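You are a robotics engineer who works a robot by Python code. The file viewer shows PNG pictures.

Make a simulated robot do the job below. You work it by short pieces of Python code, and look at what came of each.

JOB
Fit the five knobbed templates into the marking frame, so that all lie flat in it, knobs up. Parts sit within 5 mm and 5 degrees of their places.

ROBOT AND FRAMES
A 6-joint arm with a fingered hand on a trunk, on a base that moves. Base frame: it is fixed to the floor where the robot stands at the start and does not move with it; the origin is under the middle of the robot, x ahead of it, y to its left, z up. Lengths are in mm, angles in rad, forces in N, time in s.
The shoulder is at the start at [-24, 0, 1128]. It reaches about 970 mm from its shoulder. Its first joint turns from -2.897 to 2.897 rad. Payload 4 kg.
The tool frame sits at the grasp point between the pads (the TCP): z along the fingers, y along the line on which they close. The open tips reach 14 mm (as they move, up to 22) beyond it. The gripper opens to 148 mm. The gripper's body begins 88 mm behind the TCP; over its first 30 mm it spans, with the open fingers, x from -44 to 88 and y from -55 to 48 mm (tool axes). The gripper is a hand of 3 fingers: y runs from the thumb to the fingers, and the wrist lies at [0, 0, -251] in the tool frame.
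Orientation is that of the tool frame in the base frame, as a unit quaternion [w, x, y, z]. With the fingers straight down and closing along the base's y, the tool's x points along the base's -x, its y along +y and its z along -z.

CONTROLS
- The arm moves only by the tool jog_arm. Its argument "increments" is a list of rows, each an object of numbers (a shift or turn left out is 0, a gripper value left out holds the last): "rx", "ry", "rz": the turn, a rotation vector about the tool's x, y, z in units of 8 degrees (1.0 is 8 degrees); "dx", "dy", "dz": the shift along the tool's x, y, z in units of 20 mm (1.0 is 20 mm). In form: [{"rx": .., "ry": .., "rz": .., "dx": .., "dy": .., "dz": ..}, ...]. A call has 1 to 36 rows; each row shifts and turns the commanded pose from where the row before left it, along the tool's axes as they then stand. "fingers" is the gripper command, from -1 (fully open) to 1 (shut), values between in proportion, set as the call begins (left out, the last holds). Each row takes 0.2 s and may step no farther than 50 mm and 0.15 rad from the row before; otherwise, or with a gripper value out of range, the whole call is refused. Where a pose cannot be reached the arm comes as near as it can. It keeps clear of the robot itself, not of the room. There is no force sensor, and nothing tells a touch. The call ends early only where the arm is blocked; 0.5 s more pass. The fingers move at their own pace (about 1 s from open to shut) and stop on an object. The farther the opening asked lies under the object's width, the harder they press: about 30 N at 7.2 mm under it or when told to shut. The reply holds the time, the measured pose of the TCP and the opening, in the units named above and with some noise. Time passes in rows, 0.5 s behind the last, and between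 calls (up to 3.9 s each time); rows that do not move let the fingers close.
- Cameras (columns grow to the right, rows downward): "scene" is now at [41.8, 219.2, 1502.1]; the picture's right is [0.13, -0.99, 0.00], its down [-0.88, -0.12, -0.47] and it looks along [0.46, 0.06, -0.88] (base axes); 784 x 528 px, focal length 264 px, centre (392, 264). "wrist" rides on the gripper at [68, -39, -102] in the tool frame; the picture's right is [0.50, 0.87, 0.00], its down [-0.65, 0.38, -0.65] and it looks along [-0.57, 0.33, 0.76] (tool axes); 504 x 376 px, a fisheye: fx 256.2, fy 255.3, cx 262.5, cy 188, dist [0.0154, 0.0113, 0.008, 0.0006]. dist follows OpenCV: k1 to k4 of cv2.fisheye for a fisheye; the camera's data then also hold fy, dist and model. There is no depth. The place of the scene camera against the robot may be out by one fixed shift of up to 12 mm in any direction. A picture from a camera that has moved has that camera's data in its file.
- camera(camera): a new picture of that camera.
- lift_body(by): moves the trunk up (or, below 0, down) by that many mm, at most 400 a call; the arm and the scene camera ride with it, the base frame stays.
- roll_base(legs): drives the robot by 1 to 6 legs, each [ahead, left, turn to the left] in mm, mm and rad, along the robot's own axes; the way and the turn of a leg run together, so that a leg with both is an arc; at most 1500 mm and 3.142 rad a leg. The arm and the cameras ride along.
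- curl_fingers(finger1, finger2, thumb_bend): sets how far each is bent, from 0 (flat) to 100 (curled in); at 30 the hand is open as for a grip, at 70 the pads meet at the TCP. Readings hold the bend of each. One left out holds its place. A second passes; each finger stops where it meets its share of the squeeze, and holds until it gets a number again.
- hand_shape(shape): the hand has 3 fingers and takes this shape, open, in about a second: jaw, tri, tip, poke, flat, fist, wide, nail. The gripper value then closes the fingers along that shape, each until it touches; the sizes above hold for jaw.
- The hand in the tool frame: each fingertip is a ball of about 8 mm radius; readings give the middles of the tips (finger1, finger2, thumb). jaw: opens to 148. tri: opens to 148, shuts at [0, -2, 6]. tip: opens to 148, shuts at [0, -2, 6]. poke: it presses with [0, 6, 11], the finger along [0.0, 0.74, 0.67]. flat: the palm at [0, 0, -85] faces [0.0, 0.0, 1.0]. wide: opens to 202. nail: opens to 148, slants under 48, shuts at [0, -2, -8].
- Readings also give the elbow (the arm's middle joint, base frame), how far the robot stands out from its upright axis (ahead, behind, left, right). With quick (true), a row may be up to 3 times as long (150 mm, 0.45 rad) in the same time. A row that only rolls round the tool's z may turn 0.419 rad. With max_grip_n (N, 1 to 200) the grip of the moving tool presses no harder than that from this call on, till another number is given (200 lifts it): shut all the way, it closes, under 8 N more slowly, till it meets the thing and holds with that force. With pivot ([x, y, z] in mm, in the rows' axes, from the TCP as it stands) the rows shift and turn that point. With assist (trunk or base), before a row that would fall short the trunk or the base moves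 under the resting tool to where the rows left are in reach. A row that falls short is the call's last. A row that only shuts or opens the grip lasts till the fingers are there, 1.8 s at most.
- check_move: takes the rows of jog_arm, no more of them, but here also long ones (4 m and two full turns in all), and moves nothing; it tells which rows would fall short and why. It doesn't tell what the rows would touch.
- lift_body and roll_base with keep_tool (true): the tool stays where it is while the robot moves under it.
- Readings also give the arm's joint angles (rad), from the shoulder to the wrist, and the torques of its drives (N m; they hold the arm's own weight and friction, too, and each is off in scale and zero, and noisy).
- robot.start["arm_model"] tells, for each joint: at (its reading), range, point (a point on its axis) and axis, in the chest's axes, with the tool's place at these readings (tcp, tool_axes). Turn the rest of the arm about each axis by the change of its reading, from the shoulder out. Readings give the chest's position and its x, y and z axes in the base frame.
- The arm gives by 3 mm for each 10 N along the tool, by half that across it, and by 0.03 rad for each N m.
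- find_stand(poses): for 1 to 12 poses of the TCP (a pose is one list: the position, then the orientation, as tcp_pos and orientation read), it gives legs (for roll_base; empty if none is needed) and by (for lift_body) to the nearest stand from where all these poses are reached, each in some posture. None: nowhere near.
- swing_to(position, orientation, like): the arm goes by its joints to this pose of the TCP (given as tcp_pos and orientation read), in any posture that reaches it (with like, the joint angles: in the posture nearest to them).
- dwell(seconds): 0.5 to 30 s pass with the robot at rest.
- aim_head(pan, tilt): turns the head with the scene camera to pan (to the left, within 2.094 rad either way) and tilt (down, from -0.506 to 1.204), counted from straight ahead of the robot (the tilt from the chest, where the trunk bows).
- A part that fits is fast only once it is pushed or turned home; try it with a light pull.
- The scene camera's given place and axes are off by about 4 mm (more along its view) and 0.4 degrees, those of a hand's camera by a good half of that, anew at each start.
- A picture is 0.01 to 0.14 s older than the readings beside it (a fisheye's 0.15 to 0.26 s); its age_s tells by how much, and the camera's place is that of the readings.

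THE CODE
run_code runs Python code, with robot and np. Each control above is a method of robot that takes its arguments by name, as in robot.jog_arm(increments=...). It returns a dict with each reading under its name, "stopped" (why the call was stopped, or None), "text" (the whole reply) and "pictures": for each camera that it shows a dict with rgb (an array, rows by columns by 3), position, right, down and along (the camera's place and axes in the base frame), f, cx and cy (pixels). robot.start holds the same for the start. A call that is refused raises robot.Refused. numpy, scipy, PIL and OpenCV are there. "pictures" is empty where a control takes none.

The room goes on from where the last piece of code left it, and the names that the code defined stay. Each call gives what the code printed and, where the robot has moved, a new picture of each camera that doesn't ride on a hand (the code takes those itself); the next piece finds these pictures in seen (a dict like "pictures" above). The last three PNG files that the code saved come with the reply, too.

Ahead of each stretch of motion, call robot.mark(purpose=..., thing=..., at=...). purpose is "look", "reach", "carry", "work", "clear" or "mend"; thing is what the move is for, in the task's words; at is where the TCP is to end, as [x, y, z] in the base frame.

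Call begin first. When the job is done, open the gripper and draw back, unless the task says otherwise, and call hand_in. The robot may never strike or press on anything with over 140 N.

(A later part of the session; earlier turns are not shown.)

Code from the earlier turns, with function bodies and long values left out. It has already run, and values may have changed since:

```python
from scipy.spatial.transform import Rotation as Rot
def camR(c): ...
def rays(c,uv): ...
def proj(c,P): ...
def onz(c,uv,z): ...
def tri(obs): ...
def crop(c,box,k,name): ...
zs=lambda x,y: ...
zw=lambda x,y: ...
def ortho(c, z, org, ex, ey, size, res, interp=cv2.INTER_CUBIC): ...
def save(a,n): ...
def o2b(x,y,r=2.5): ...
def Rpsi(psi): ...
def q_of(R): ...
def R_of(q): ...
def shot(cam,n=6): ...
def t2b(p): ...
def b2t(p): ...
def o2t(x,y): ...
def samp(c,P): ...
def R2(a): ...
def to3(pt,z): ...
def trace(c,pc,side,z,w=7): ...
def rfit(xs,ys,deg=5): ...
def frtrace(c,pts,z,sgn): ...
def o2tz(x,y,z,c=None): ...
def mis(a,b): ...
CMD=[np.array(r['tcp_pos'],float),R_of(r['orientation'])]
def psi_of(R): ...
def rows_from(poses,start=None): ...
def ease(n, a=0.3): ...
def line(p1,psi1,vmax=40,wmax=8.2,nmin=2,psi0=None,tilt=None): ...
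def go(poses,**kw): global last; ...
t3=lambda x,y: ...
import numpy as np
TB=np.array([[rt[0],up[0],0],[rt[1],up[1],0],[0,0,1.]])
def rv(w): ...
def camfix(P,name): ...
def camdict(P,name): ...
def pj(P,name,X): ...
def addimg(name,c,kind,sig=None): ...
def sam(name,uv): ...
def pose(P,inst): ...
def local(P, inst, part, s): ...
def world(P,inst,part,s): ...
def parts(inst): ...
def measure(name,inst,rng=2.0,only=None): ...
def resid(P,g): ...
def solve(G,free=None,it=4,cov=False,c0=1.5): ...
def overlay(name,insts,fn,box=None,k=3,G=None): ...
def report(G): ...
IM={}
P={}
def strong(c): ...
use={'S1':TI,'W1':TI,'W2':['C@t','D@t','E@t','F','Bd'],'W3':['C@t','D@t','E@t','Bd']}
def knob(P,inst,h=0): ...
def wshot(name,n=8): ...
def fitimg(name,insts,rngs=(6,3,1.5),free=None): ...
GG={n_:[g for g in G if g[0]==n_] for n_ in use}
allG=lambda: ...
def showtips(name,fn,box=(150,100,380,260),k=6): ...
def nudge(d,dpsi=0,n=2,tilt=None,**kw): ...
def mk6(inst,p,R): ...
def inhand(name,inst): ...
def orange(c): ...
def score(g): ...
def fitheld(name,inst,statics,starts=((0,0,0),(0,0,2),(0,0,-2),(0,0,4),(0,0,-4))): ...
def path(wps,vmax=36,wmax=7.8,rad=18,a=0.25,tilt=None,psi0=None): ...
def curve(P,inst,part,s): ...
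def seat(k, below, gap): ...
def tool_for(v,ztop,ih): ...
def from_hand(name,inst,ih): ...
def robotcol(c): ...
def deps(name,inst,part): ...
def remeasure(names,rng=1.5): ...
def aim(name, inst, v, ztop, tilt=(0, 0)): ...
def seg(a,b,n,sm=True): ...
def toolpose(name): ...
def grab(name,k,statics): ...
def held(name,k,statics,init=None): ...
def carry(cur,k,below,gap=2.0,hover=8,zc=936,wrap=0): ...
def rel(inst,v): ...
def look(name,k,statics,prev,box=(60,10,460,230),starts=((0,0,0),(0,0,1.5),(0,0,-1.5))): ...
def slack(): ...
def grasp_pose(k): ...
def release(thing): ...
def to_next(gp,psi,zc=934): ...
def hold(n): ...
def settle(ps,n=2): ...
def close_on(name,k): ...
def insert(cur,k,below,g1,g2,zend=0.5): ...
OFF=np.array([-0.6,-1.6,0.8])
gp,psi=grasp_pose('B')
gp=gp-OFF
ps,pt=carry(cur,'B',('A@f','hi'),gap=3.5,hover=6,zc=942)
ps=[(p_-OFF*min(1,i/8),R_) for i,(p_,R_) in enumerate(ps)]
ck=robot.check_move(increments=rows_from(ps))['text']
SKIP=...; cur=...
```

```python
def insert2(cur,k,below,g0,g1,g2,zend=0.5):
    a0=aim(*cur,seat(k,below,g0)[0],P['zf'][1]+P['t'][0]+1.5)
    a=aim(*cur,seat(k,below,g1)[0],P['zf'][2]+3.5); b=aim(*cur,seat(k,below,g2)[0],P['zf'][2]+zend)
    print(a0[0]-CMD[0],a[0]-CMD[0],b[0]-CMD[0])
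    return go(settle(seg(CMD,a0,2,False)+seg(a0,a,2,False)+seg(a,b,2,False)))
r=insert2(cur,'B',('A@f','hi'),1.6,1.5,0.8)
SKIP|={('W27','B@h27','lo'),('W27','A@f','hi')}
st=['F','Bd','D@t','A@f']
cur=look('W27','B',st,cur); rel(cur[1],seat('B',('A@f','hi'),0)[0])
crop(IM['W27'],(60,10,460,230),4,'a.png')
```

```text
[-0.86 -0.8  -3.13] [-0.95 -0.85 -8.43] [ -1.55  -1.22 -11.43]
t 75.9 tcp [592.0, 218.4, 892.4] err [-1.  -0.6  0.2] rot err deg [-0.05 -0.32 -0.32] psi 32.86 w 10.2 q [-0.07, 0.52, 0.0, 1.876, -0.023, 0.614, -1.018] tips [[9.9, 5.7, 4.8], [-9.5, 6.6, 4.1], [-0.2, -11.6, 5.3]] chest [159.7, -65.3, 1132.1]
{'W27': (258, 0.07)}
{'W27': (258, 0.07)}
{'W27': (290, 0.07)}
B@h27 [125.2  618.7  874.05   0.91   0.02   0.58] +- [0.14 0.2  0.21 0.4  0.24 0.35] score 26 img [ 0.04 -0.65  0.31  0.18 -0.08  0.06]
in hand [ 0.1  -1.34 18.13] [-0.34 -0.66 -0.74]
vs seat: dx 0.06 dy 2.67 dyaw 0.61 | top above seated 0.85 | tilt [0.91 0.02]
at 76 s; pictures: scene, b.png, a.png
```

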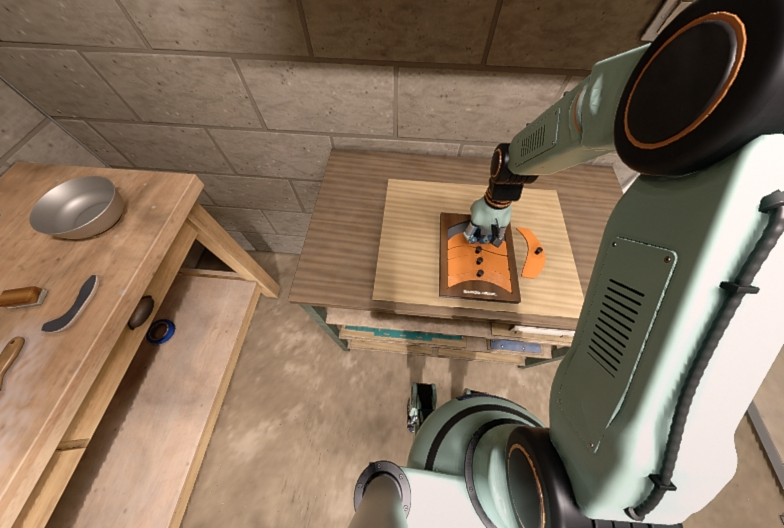

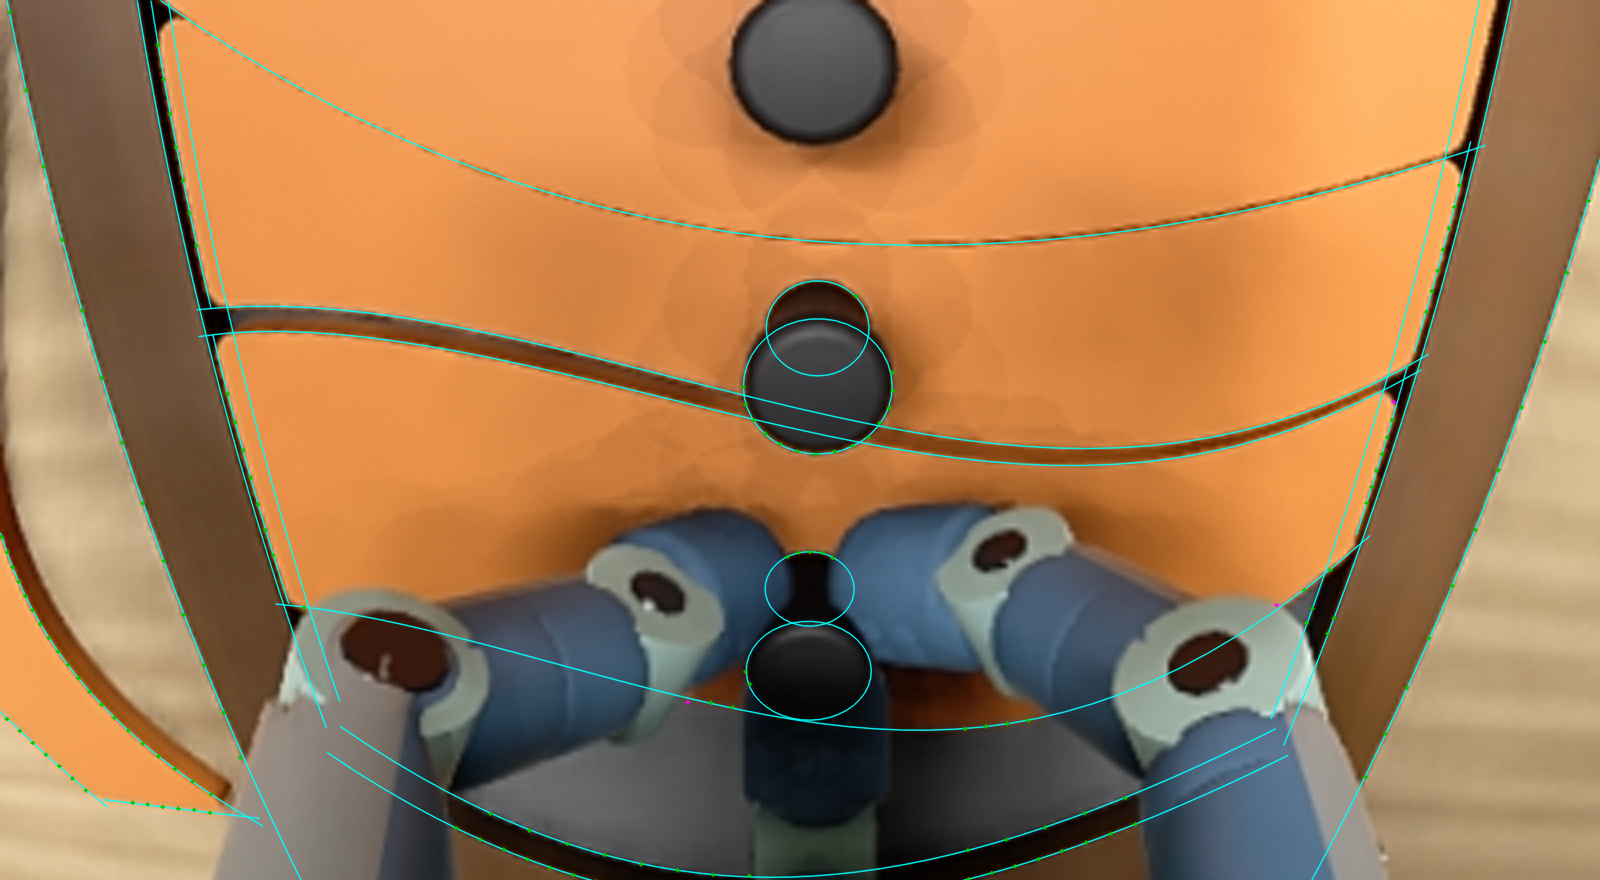

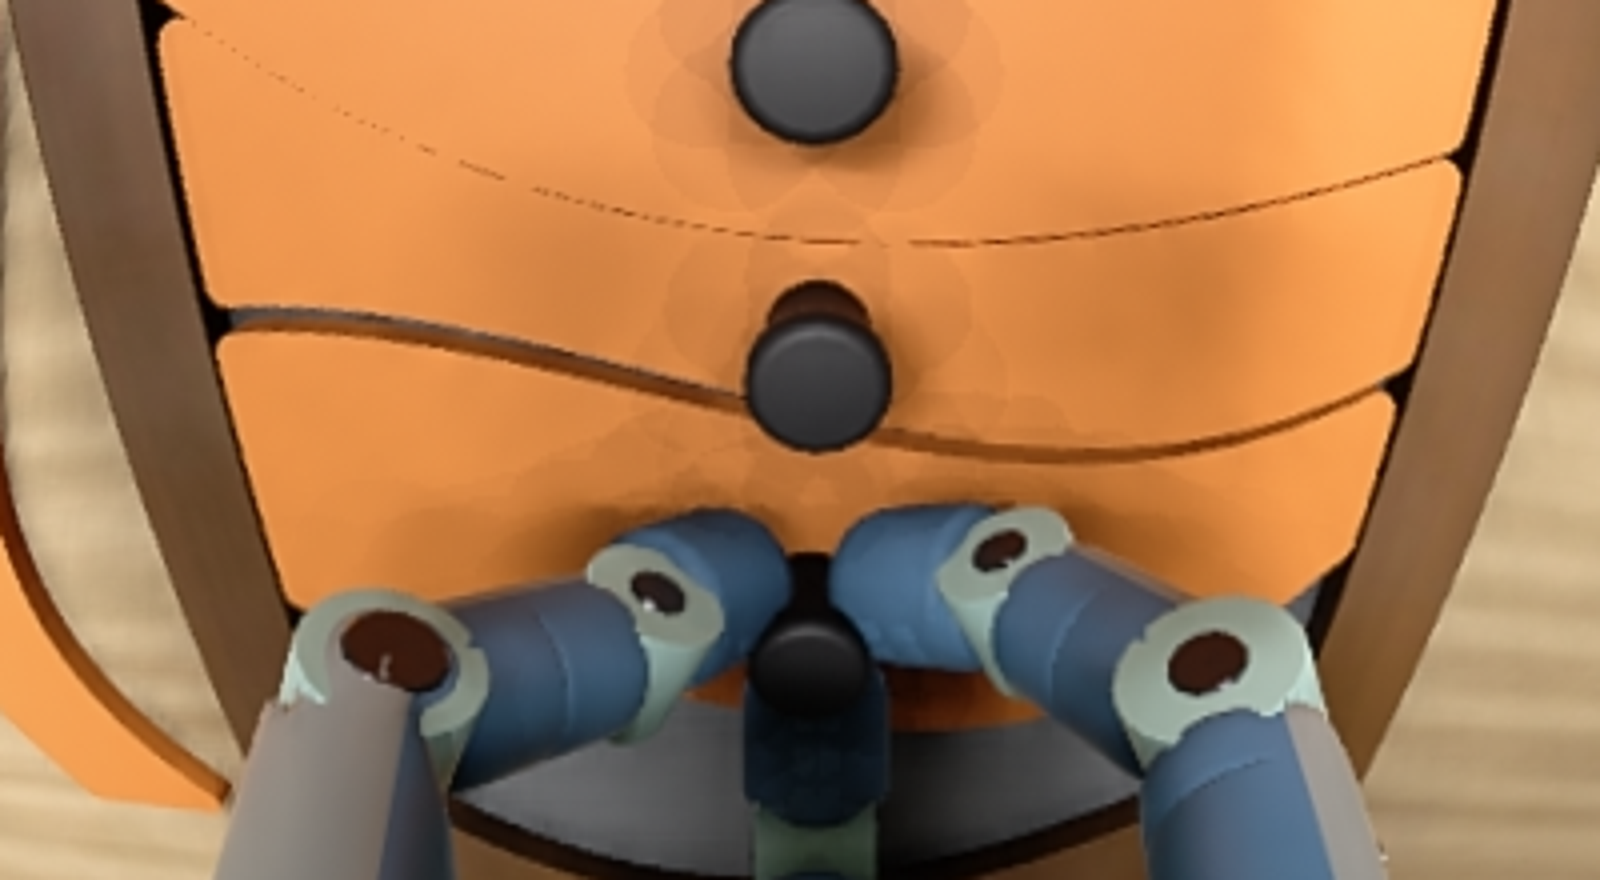

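```python
robot.mark(purpose='work',thing='fourth template, slide it home against the third',at=[float(x) for x in CMD[0]+TB@[0,-2.2,0]])
p1=CMD[0]+TB@np.array([0,-2.2,-0.2]); R1=Rot.from_rotvec([0,0,np.radians(-0.6)])*CMD[1]
r=go(settle(seg(CMD,(p1,R1),2)))
SKIP|={('W28','B@h28','lo'),('W28','A@f','hi')}
cur=look('W28','B',st,cur); rel(cur[1],seat('B',('A@f','hi'),0)[0])
crop(IM['W28'],(60,10,460,230),4,'b.png')
```

```text
t 76.8 tcp [591.6, 216.7, 892.1] err [ 0.5 -1.1  0.1] rot err deg [ 0.07 -0.32  0.28] psi 32.86 w 10.2 q [-0.07, 0.517, 0.0, 1.885, -0.023, 0.609, -1.018] tips [[9.9, 5.7, 4.8], [-9.5, 6.6, 4.1], [-0.2, -11.6, 5.3]] chest [159.7, -65.3, 1132.1]
{'W28': (269, 0.07)}
{'W28': (269, 0.07)}
{'W28': (301, 0.07)}
B@h28 [125.22 616.81 873.79   0.95   0.04   0.32] +- [0.14 0.2  0.21 0.4  0.24 0.32] score 26 img [ 1.76 -0.35  1.36  0.06 -0.01  0.16]
in hand [ 0.1  -1.3  18.12] [-0.02 -0.    0.25]
vs seat: dx 0.08 dy 0.78 dyaw 0.35 | top above seated 0.59 | tilt [0.95 0.04]
at 77 s; pictures: scene, b.png
```

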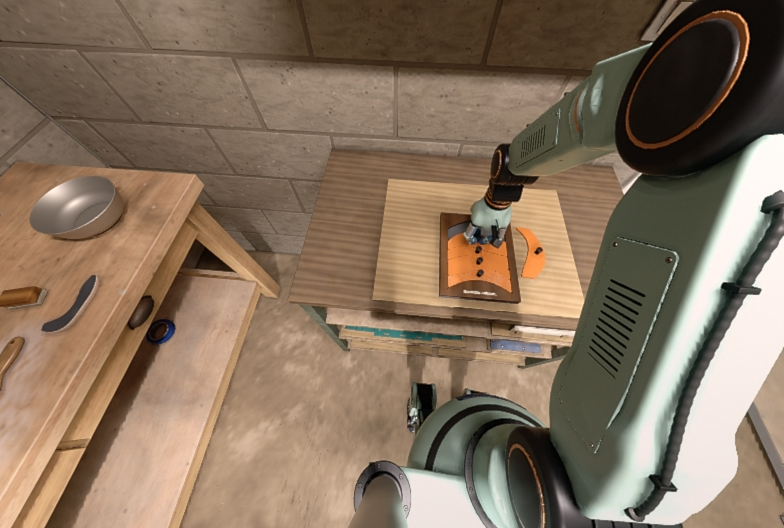

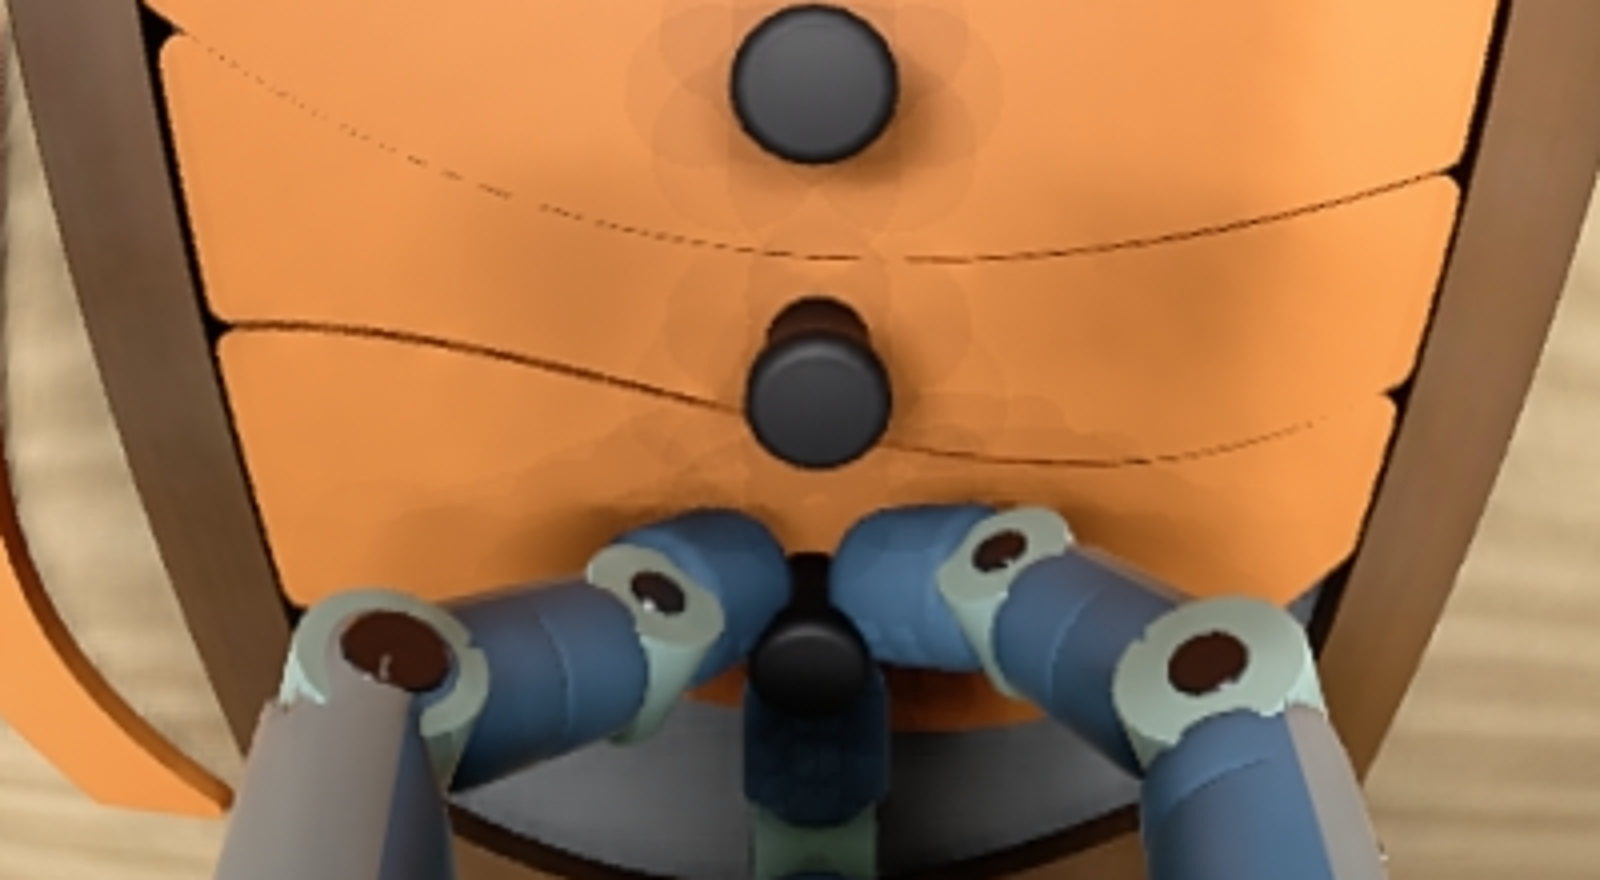

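```python
P['pose:B@f']=P['pose:B@h28'][[0,1,5]].copy()
OFF=np.array([-0.6,-1.8,0.2])
gp,psi=grasp_pose('D'); gp=gp-OFF; print(gp,psi)
ck=robot.check_move(increments=rows_from(to_next(gp,psi)))['text']; print(ck)
if ck.startswith('every row'):
    r=release('fourth template')
    robot.mark(purpose='reach',thing='fifth template (right), by its knob',at=[float(x) for x in gp])
    r=go(settle(to_next(gp,psi)))
    wshot('W29'); use['W29']=['D@t','Bd','F']
    GG['W29']=fitimg('W29',use['W29'])
    sd=solve(allG(),cov=True); remeasure(['W29']); sd=solve(allG(),cov=True)
    tp,tR=toolpose('W29'); print(tp-CMD[0],'knob in tool',tR.inv().apply(knob(P,'D@t')-tp),P['pose:D@t'],sd['pose:D@t'])
    overlay('W29',use['W29'],'b.png',None,3,GG['W29'])
```

```text
[665.74  67.06 881.23] -62.219895676045326
every row is in reach
fingertips at the last pose, as now bent (base frame): [[671.0, 76.0, 877.0], [671.0, 57.0, 877.0], [653.0, 67.0, 877.0]]
t 78.8 tcp [590.7, 216.2, 894.7] err [-0.4 -1.6 -0.8] rot err deg [ 0.07 -0.32  0.28] psi 32.86 w 39.2 q [-0.07, 0.508, 0.0, 1.888, -0.023, 0.614, -1.018] tips [[23.1, 12.7, 5.1], [-23.1, 14.4, 5.6], [0.2, -26.8, 5.7]] chest [159.7, -65.3, 1132.1]
t 82.9 tcp [663.4, 66.4, 881.9] err [-2.3 -0.7  0.7] rot err deg [0.01 0.32 0.28] psi -61.95 w 39.2 q [0.279, 0.559, 0.0, 1.852, 0.065, 0.611, 0.22] tips [[23.1, 12.7, 5.1], [-23.1, 14.4, 5.6], [0.2, -26.8, 5.7]] chest [159.7, -65.3, 1132.1]
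{'W29': (131, 0.14)}
[-0.74 -0.85  0.37] knob in tool [-0.9   0.19 20.16] [291.84 601.25 -93.81] [0.2  0.26 0.31]
at 83 s; pictures: scene, b.png
```

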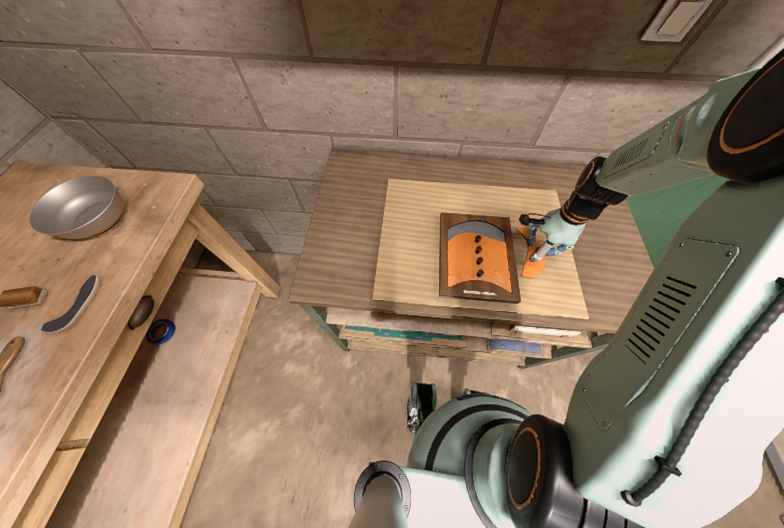

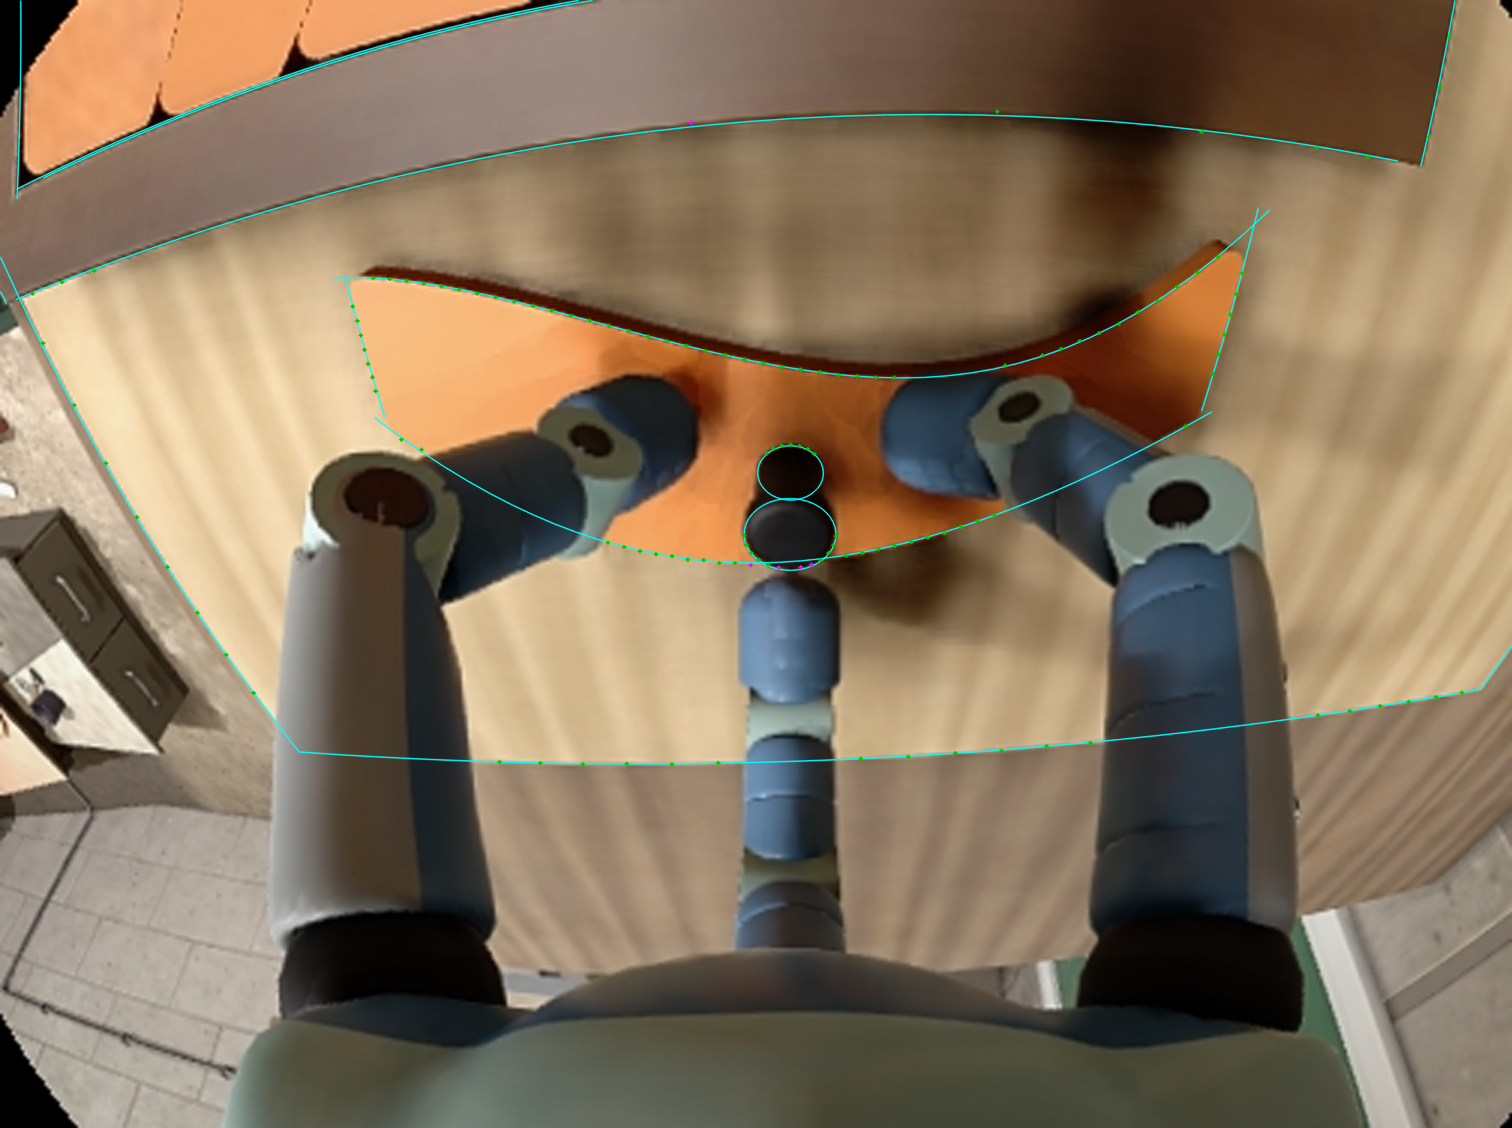

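```python
r=close_on('W29','D')
cur=held('W30','D',['Bd','F'])
```

```text
shift [ 0.07 -0.93 -0.16]
t 85.7 tcp [664.8, 64.7, 881.2] err [-1.  -1.4  0.1] rot err deg [0.   0.16 0.28] psi -61.94 w 11.3 q [0.281, 0.559, 0.0, 1.852, 0.065, 0.611, 0.218] tips [[10.6, 5.7, 4.7], [-11.0, 6.2, 4.9], [1.0, -12.1, 5.6]] chest [159.7, -65.3, 1132.1]
{'W30': (39, 0.11)}
{'W30': (114, 0.07)}
D@h30 [292.28 600.58 862.92  -0.35  -1.07 -94.25] +- [0.23 0.32 0.25 0.18 0.25 0.13] score 66 img [-0.16 -0.13 -1.03  0.03 -0.09  0.06]
was [291.84 601.25 -93.81] in hand [-0.56 -0.16 18.31]
at 86 s; pictures: scene, b.png
```

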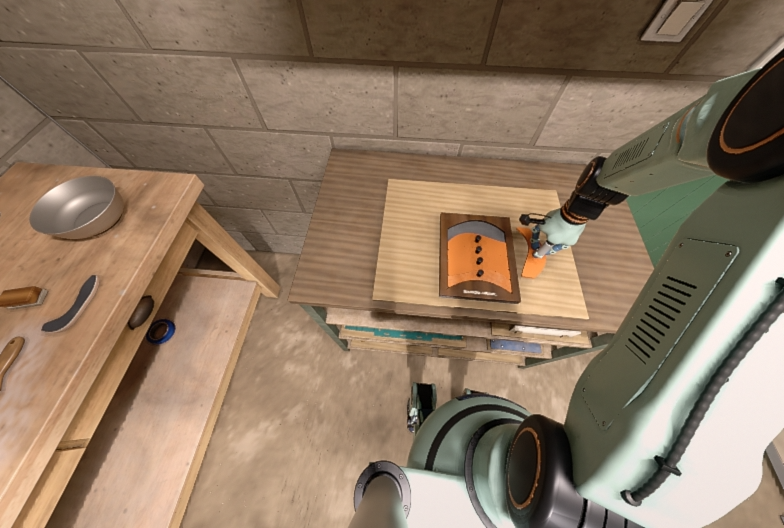

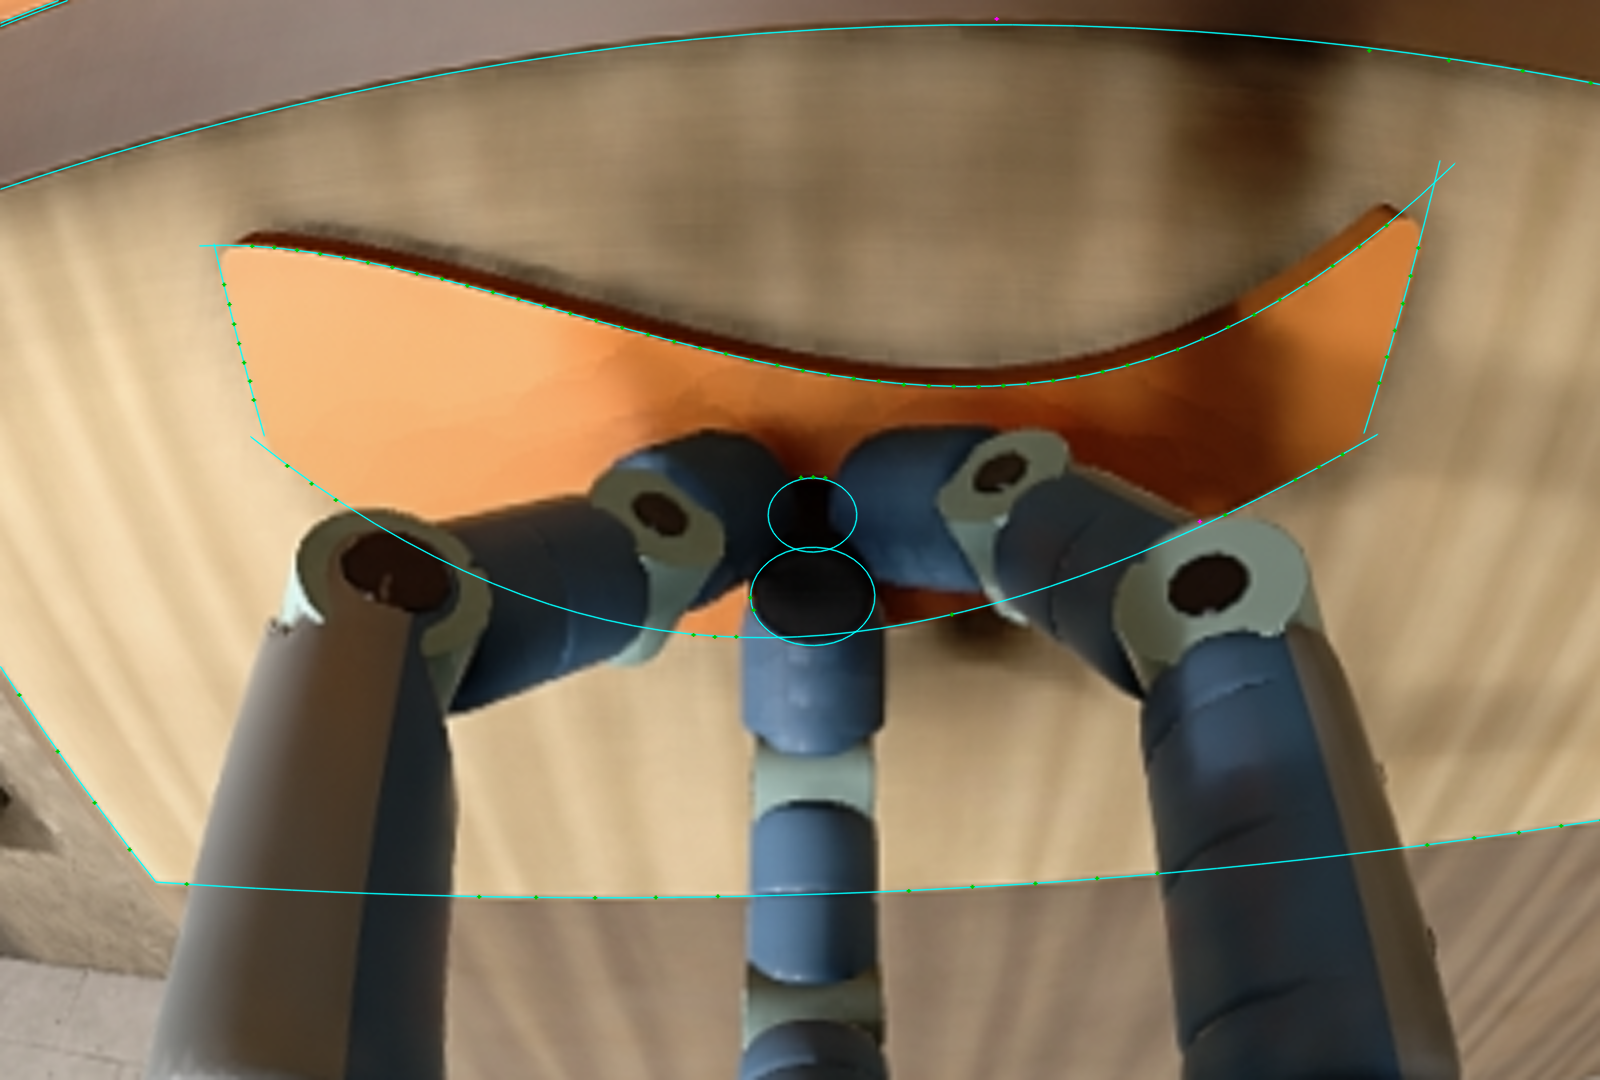

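```python
ps,pt=carry(cur,'D',('B@f','hi'),gap=1.6,hover=6,zc=942)
ps=[(p_-np.array([-1.2,-1.6,0])*min(1,i/8),R_) for i,(p_,R_) in enumerate(ps)]
for p_,R_ in ps[:5]+ps[-5:]: print(p_,round(psi_of(R_),1))
ck=robot.check_move(increments=rows_from(ps))['text']; print(len(ps),ck)
def clear_of(inst):
    # gaps of the held last template to its neighbour, the far rim and the sides
    s=np.linspace(-.9,.9,5); out={}
    for nm,part,(oi,op),sg in(('near','lo',('B@f','hi'),1),('far','hi',('F','hi'),-1)):
        Q=curve(P,inst,part,s); O=curve(P,oi,op,np.linspace(-1,1,101)); out[nm]=sg*(Q[:,1]-np.interp(Q[:,0],O[:,0],O[:,1]))
    F=P['pose:F']
    for part,sg in(('L',-1),('R',1)):
        Q=(curve(P,inst,part,np.array([-.7,.7]))[:,:2]-F[:2])@R2(np.radians(F[2])); out[part]=P['W'][0]/2-sg*Q[:,0]
    print(out)
if ck.startswith('every row'):
    robot.mark(purpose='carry',thing='fifth template into the last slot of the marking frame',at=[float(pt[0]),float(pt[1]),892])
    r=go(settle(ps))
    st=['F','Bd']
    cur=look('W31','D',st,cur)
    SKIP|={('B@f','lo')}
    g=fitimg('W31',['B@f'],(3,1.5),free=lambda k:k=='pose:B@f'); GG['W31']+=g; use['W31']+=['B@f']
    sd=solve(allG(),cov=True)
    print('B in frame',P['pose:B@f']-seat('B',('A@f','hi'),0)[0],'slack',slack(),'tool-cmd',toolpose('W31')[0]-CMD[0])
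    rel(cur[1],seat('D',('B@f','hi'),0)[0]); clear_of(cur[1])
    overlay('W31',use['W31'],'b.png',(30,0,490,260),4,GG['W31'])
```

```text
seat [125.03 664.73   0.55] 0.037868997956211604 tool [631.88 241.01 904.83] 32.76259168137934 tilt [-0.51  1.09]
[665.81  66.14 885.54] -62.2
[665.96  66.34 898.18] -62.2
[666.11  66.54 916.87] -62.2
[665.59  70.18 937.4 ] -60.3
[663.05  84.27 941.73] -52.8
[636.71 223.92 942.  ] 22.6
[634.03 237.7  939.61] 30.1
[633.08 242.61 921.94] 32.8
[633.08 242.61 909.3 ] 32.8
[633.08 242.61 904.83] 32.8
19 every row is in reach
fingertips at the last pose, as now bent (base frame): [[622.0, 248.0, 900.0], [643.0, 249.0, 900.0], [633.0, 230.0, 900.0]]
t 90.0 tcp [631.6, 240.7, 904.5] err [-1.5 -1.9 -0.3] rot err deg [-0.1  -0.09 -0.47] psi 32.29 w 11.3 q [-0.065, 0.59, 0.0, 1.684, -0.014, 0.749, -1.025] tips [[10.6, 5.7, 4.7], [-11.0, 6.2, 4.9], [1.0, -12.1, 5.6]] chest [159.7, -65.2, 1132.1]
{'W31': (73, 0.08)}
{'W31': (73, 0.08)}
{'W31': (145, 0.09)}
D@h31 [125.09 665.46 885.57   1.01  -0.3   -0.01] +- [0.25 0.29 0.2  0.27 0.24 0.13] score 58 img [-0.51  0.46  0.53  0.05 -0.06  0.03]
in hand [-0.72 -0.35 18.21] [-0.1  -0.49  0.17]
{'W31': (77, 0.09)}
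B in frame [ 0.29 -0.42  0.15] slack 4.4541759394585085 tool-cmd [-0.92 -1.04 -1.09]
vs seat: dx 0.09 dy 3.69 dyaw -0.55 | top above seated 12.22 | tilt [ 0.99 -0.33]
{'near': array([5.01, 4.06, 3.56, 3.29, 3.15]), 'far': array([0.15, 0.21, 0.43, 0.44, 1.09]), 'L': array([0.61, 0.74]), 'R': array([0.82, 0.72])}
at 90 s; pictures: scene, b.png
```

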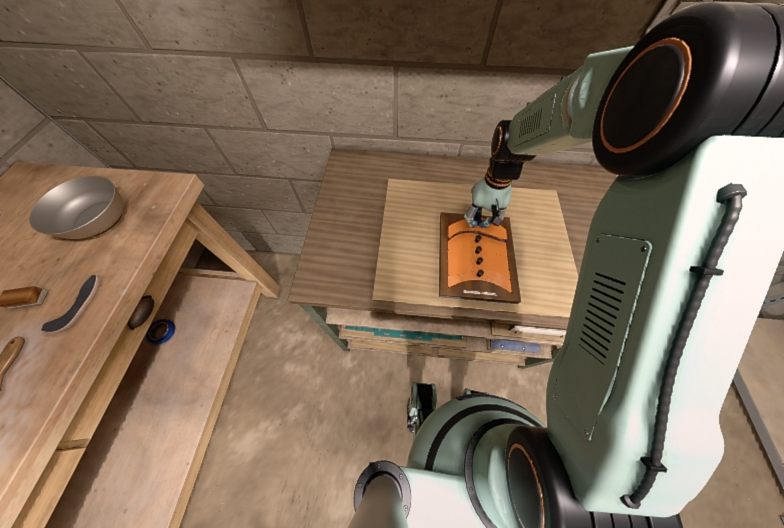

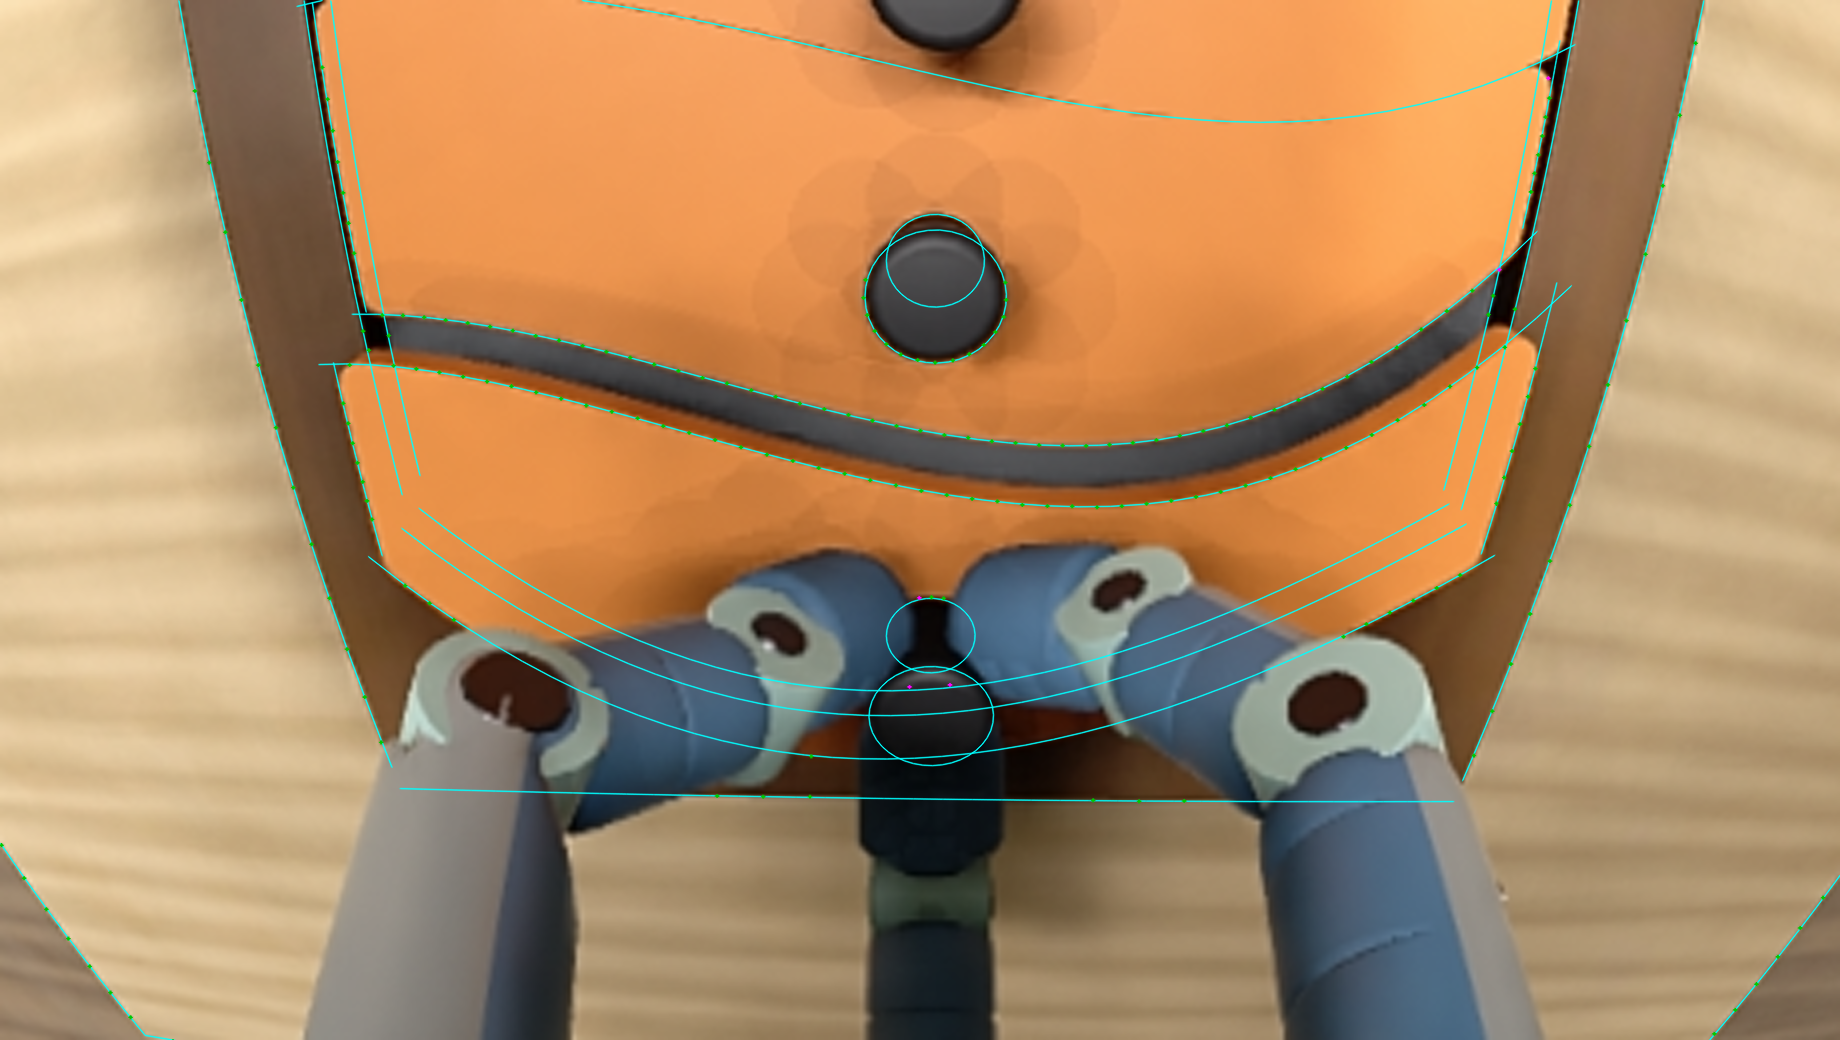

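```python
v=seat('D',('B@f','hi'),1.5)[0]; v[2]-=0.15
tg=aim(*cur,v,P['zf'][1]+P['t'][0]+1.2); print(tg[0]-CMD[0])
r=go(settle(seg(CMD,tg,3)))
st=['F','Bd','B@f']
cur=look('W32','D',st,cur); rel(cur[1],seat('D',('B@f','hi'),0)[0]); clear_of(cur[1])
```

```text
[-1.6  -0.99 -3.81]
t 91.1 tcp [631.0, 241.5, 900.3] err [-0.5 -0.1 -0.7] rot err deg [-0.12  0.03 -0.29] psi 32.87 w 11.3 q [-0.063, 0.602, 0.0, 1.67, -0.002, 0.766, -1.042] tips [[10.6, 5.7, 4.7], [-11.0, 6.2, 4.9], [1.0, -12.1, 5.6]] chest [159.7, -65.3, 1132.1]
{'W32': (147, 0.08)}
{'W32': (147, 0.08)}
{'W32': (224, 0.08)}
D@h32 [124.43 663.65 882.31   0.02   0.04   0.26] +- [0.17 0.09 0.16 0.21 0.19 0.09] score 66 img [ 0.2  -0.71  1.1  -0.02 -0.07 -0.05]
in hand [-0.73 -0.53 18.24] [ 0.   -0.03  0.06]
vs seat: dx -0.62 dy 1.92 dyaw -0.16 | top above seated 9.07 | tilt [0.02 0.04]
{'near': array([3.16, 2.2 , 1.7 , 1.61, 1.8 ]), 'far': array([1.97, 1.85, 2.11, 2.25, 2.96]), 'L': array([0.24, 0.18]), 'R': array([1.26, 1.31])}
at 91 s; pictures: scene, b.png
```

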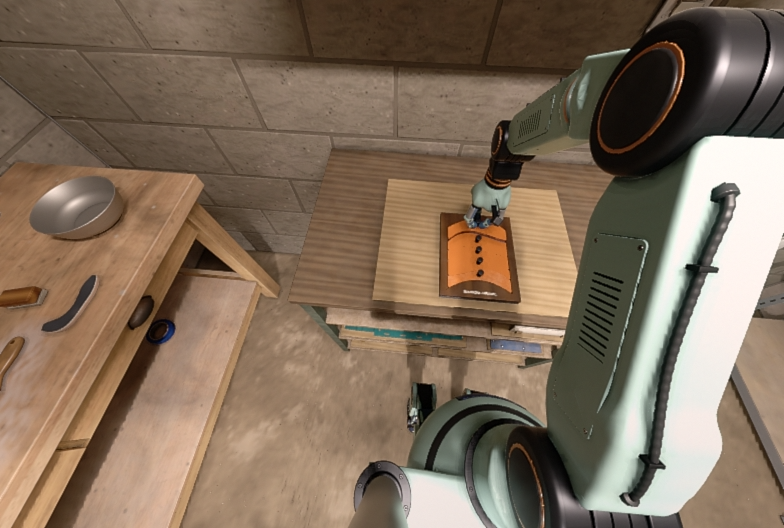

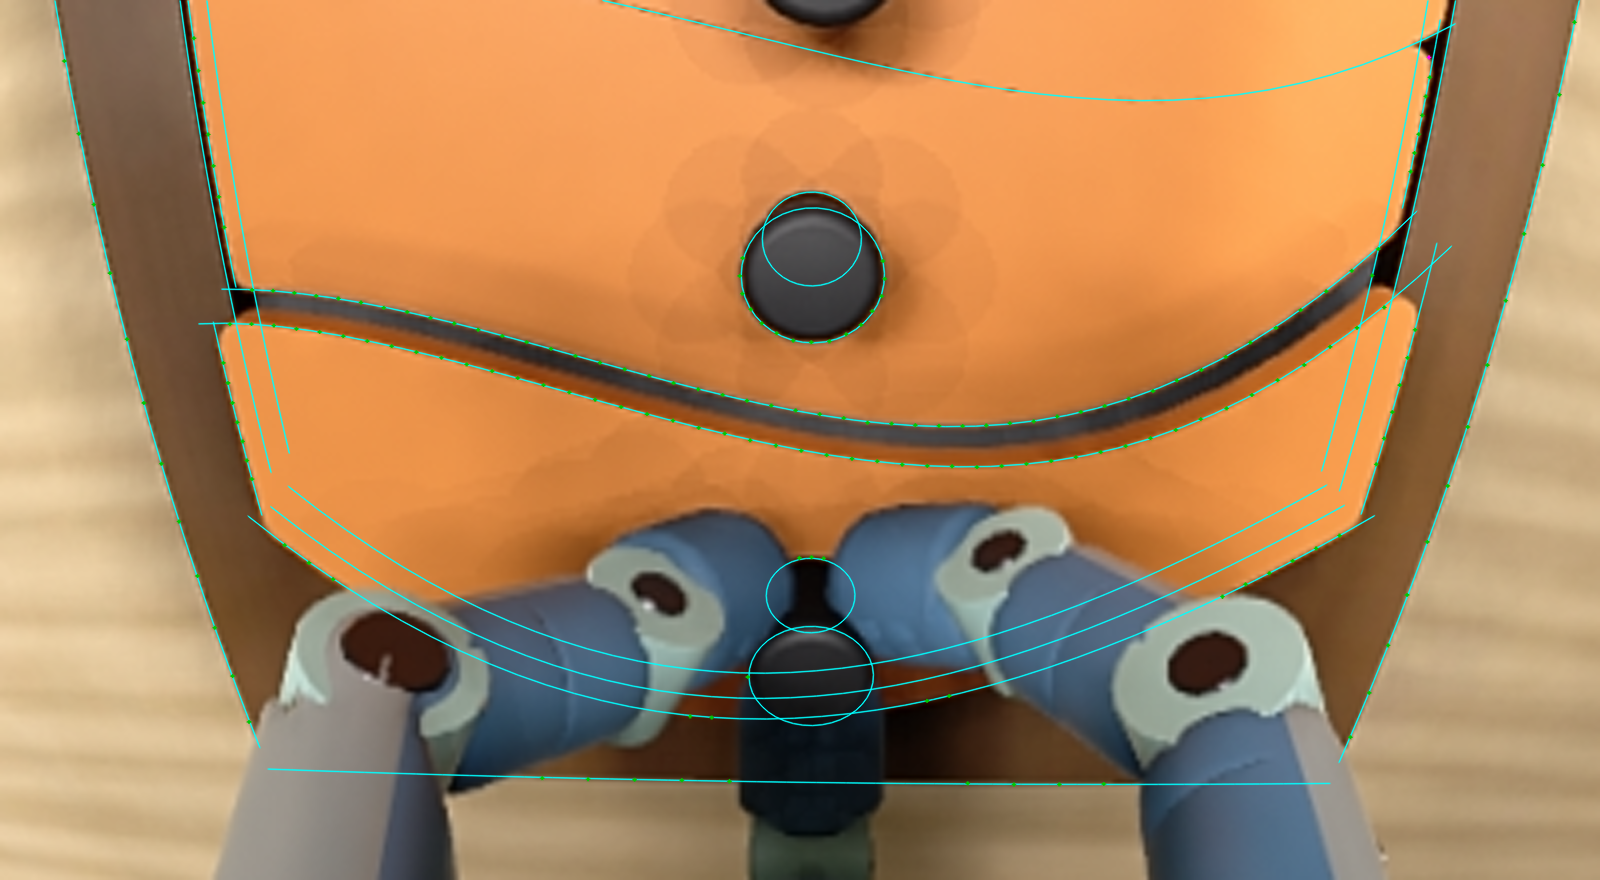

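```python
v=seat('D',('B@f','hi'),1.9)[0]; v[0]+=0.1; v[2]=P['pose:'+cur[1]][5]
a=aim(*cur,v,P['zf'][1]+P['t'][0]+0.8); b=aim(*cur,v,P['zf'][2]+0.5); print(a[0]-CMD[0],b[0]-CMD[0])
r=go(settle(seg(CMD,a,1,False)+seg(a,b,4)))
SKIP|={('W33','D@h33','lo'),('W33','D@h33','hi'),('W33','F','hi'),('W33','F','hi_b')}
wshot('W33'); fitimg('W33',st,(6,3,1.5)); from_hand('W33','D@h33',inhand(*cur)); cur=('W33','D@h33')
rel(cur[1],seat('D',('B@f','hi'),0)[0]); clear_of(cur[1])
overlay('W33',st+[cur[1]],'a.png',(60,10,460,230),4); crop(IM['W33'],(60,10,460,230),4,'b.png')
```

```text
[ 0.35 -0.61 -1.05] [ 0.35 -0.61 -8.57]
t 92.6 tcp [631.2, 240.7, 894.2] err [-0.6 -0.3  1.7] rot err deg [-0.07 -0.07 -0.29] psi 32.87 w 11.4 q [-0.061, 0.614, 0.0, 1.672, -0.003, 0.754, -1.044] tips [[9.7, 5.2, 4.6], [-11.0, 6.2, 4.9], [0.5, -11.1, 4.9]] chest [159.5, -65.4, 1132.1]
{'W33': (145, 0.1)}
vs seat: dx 0.67 dy 1.86 dyaw -0.21 | top above seated 2.49 | tilt [0.05 0.01]
{'near': array([1.76, 1.77, 1.85, 1.93, 1.91]), 'far': array([2.89, 2.5 , 2.3 , 1.88, 1.92]), 'L': array([1.48, 1.45]), 'R': array([0.01, 0.04])}
at 93 s; pictures: scene, a.png, b.png
```

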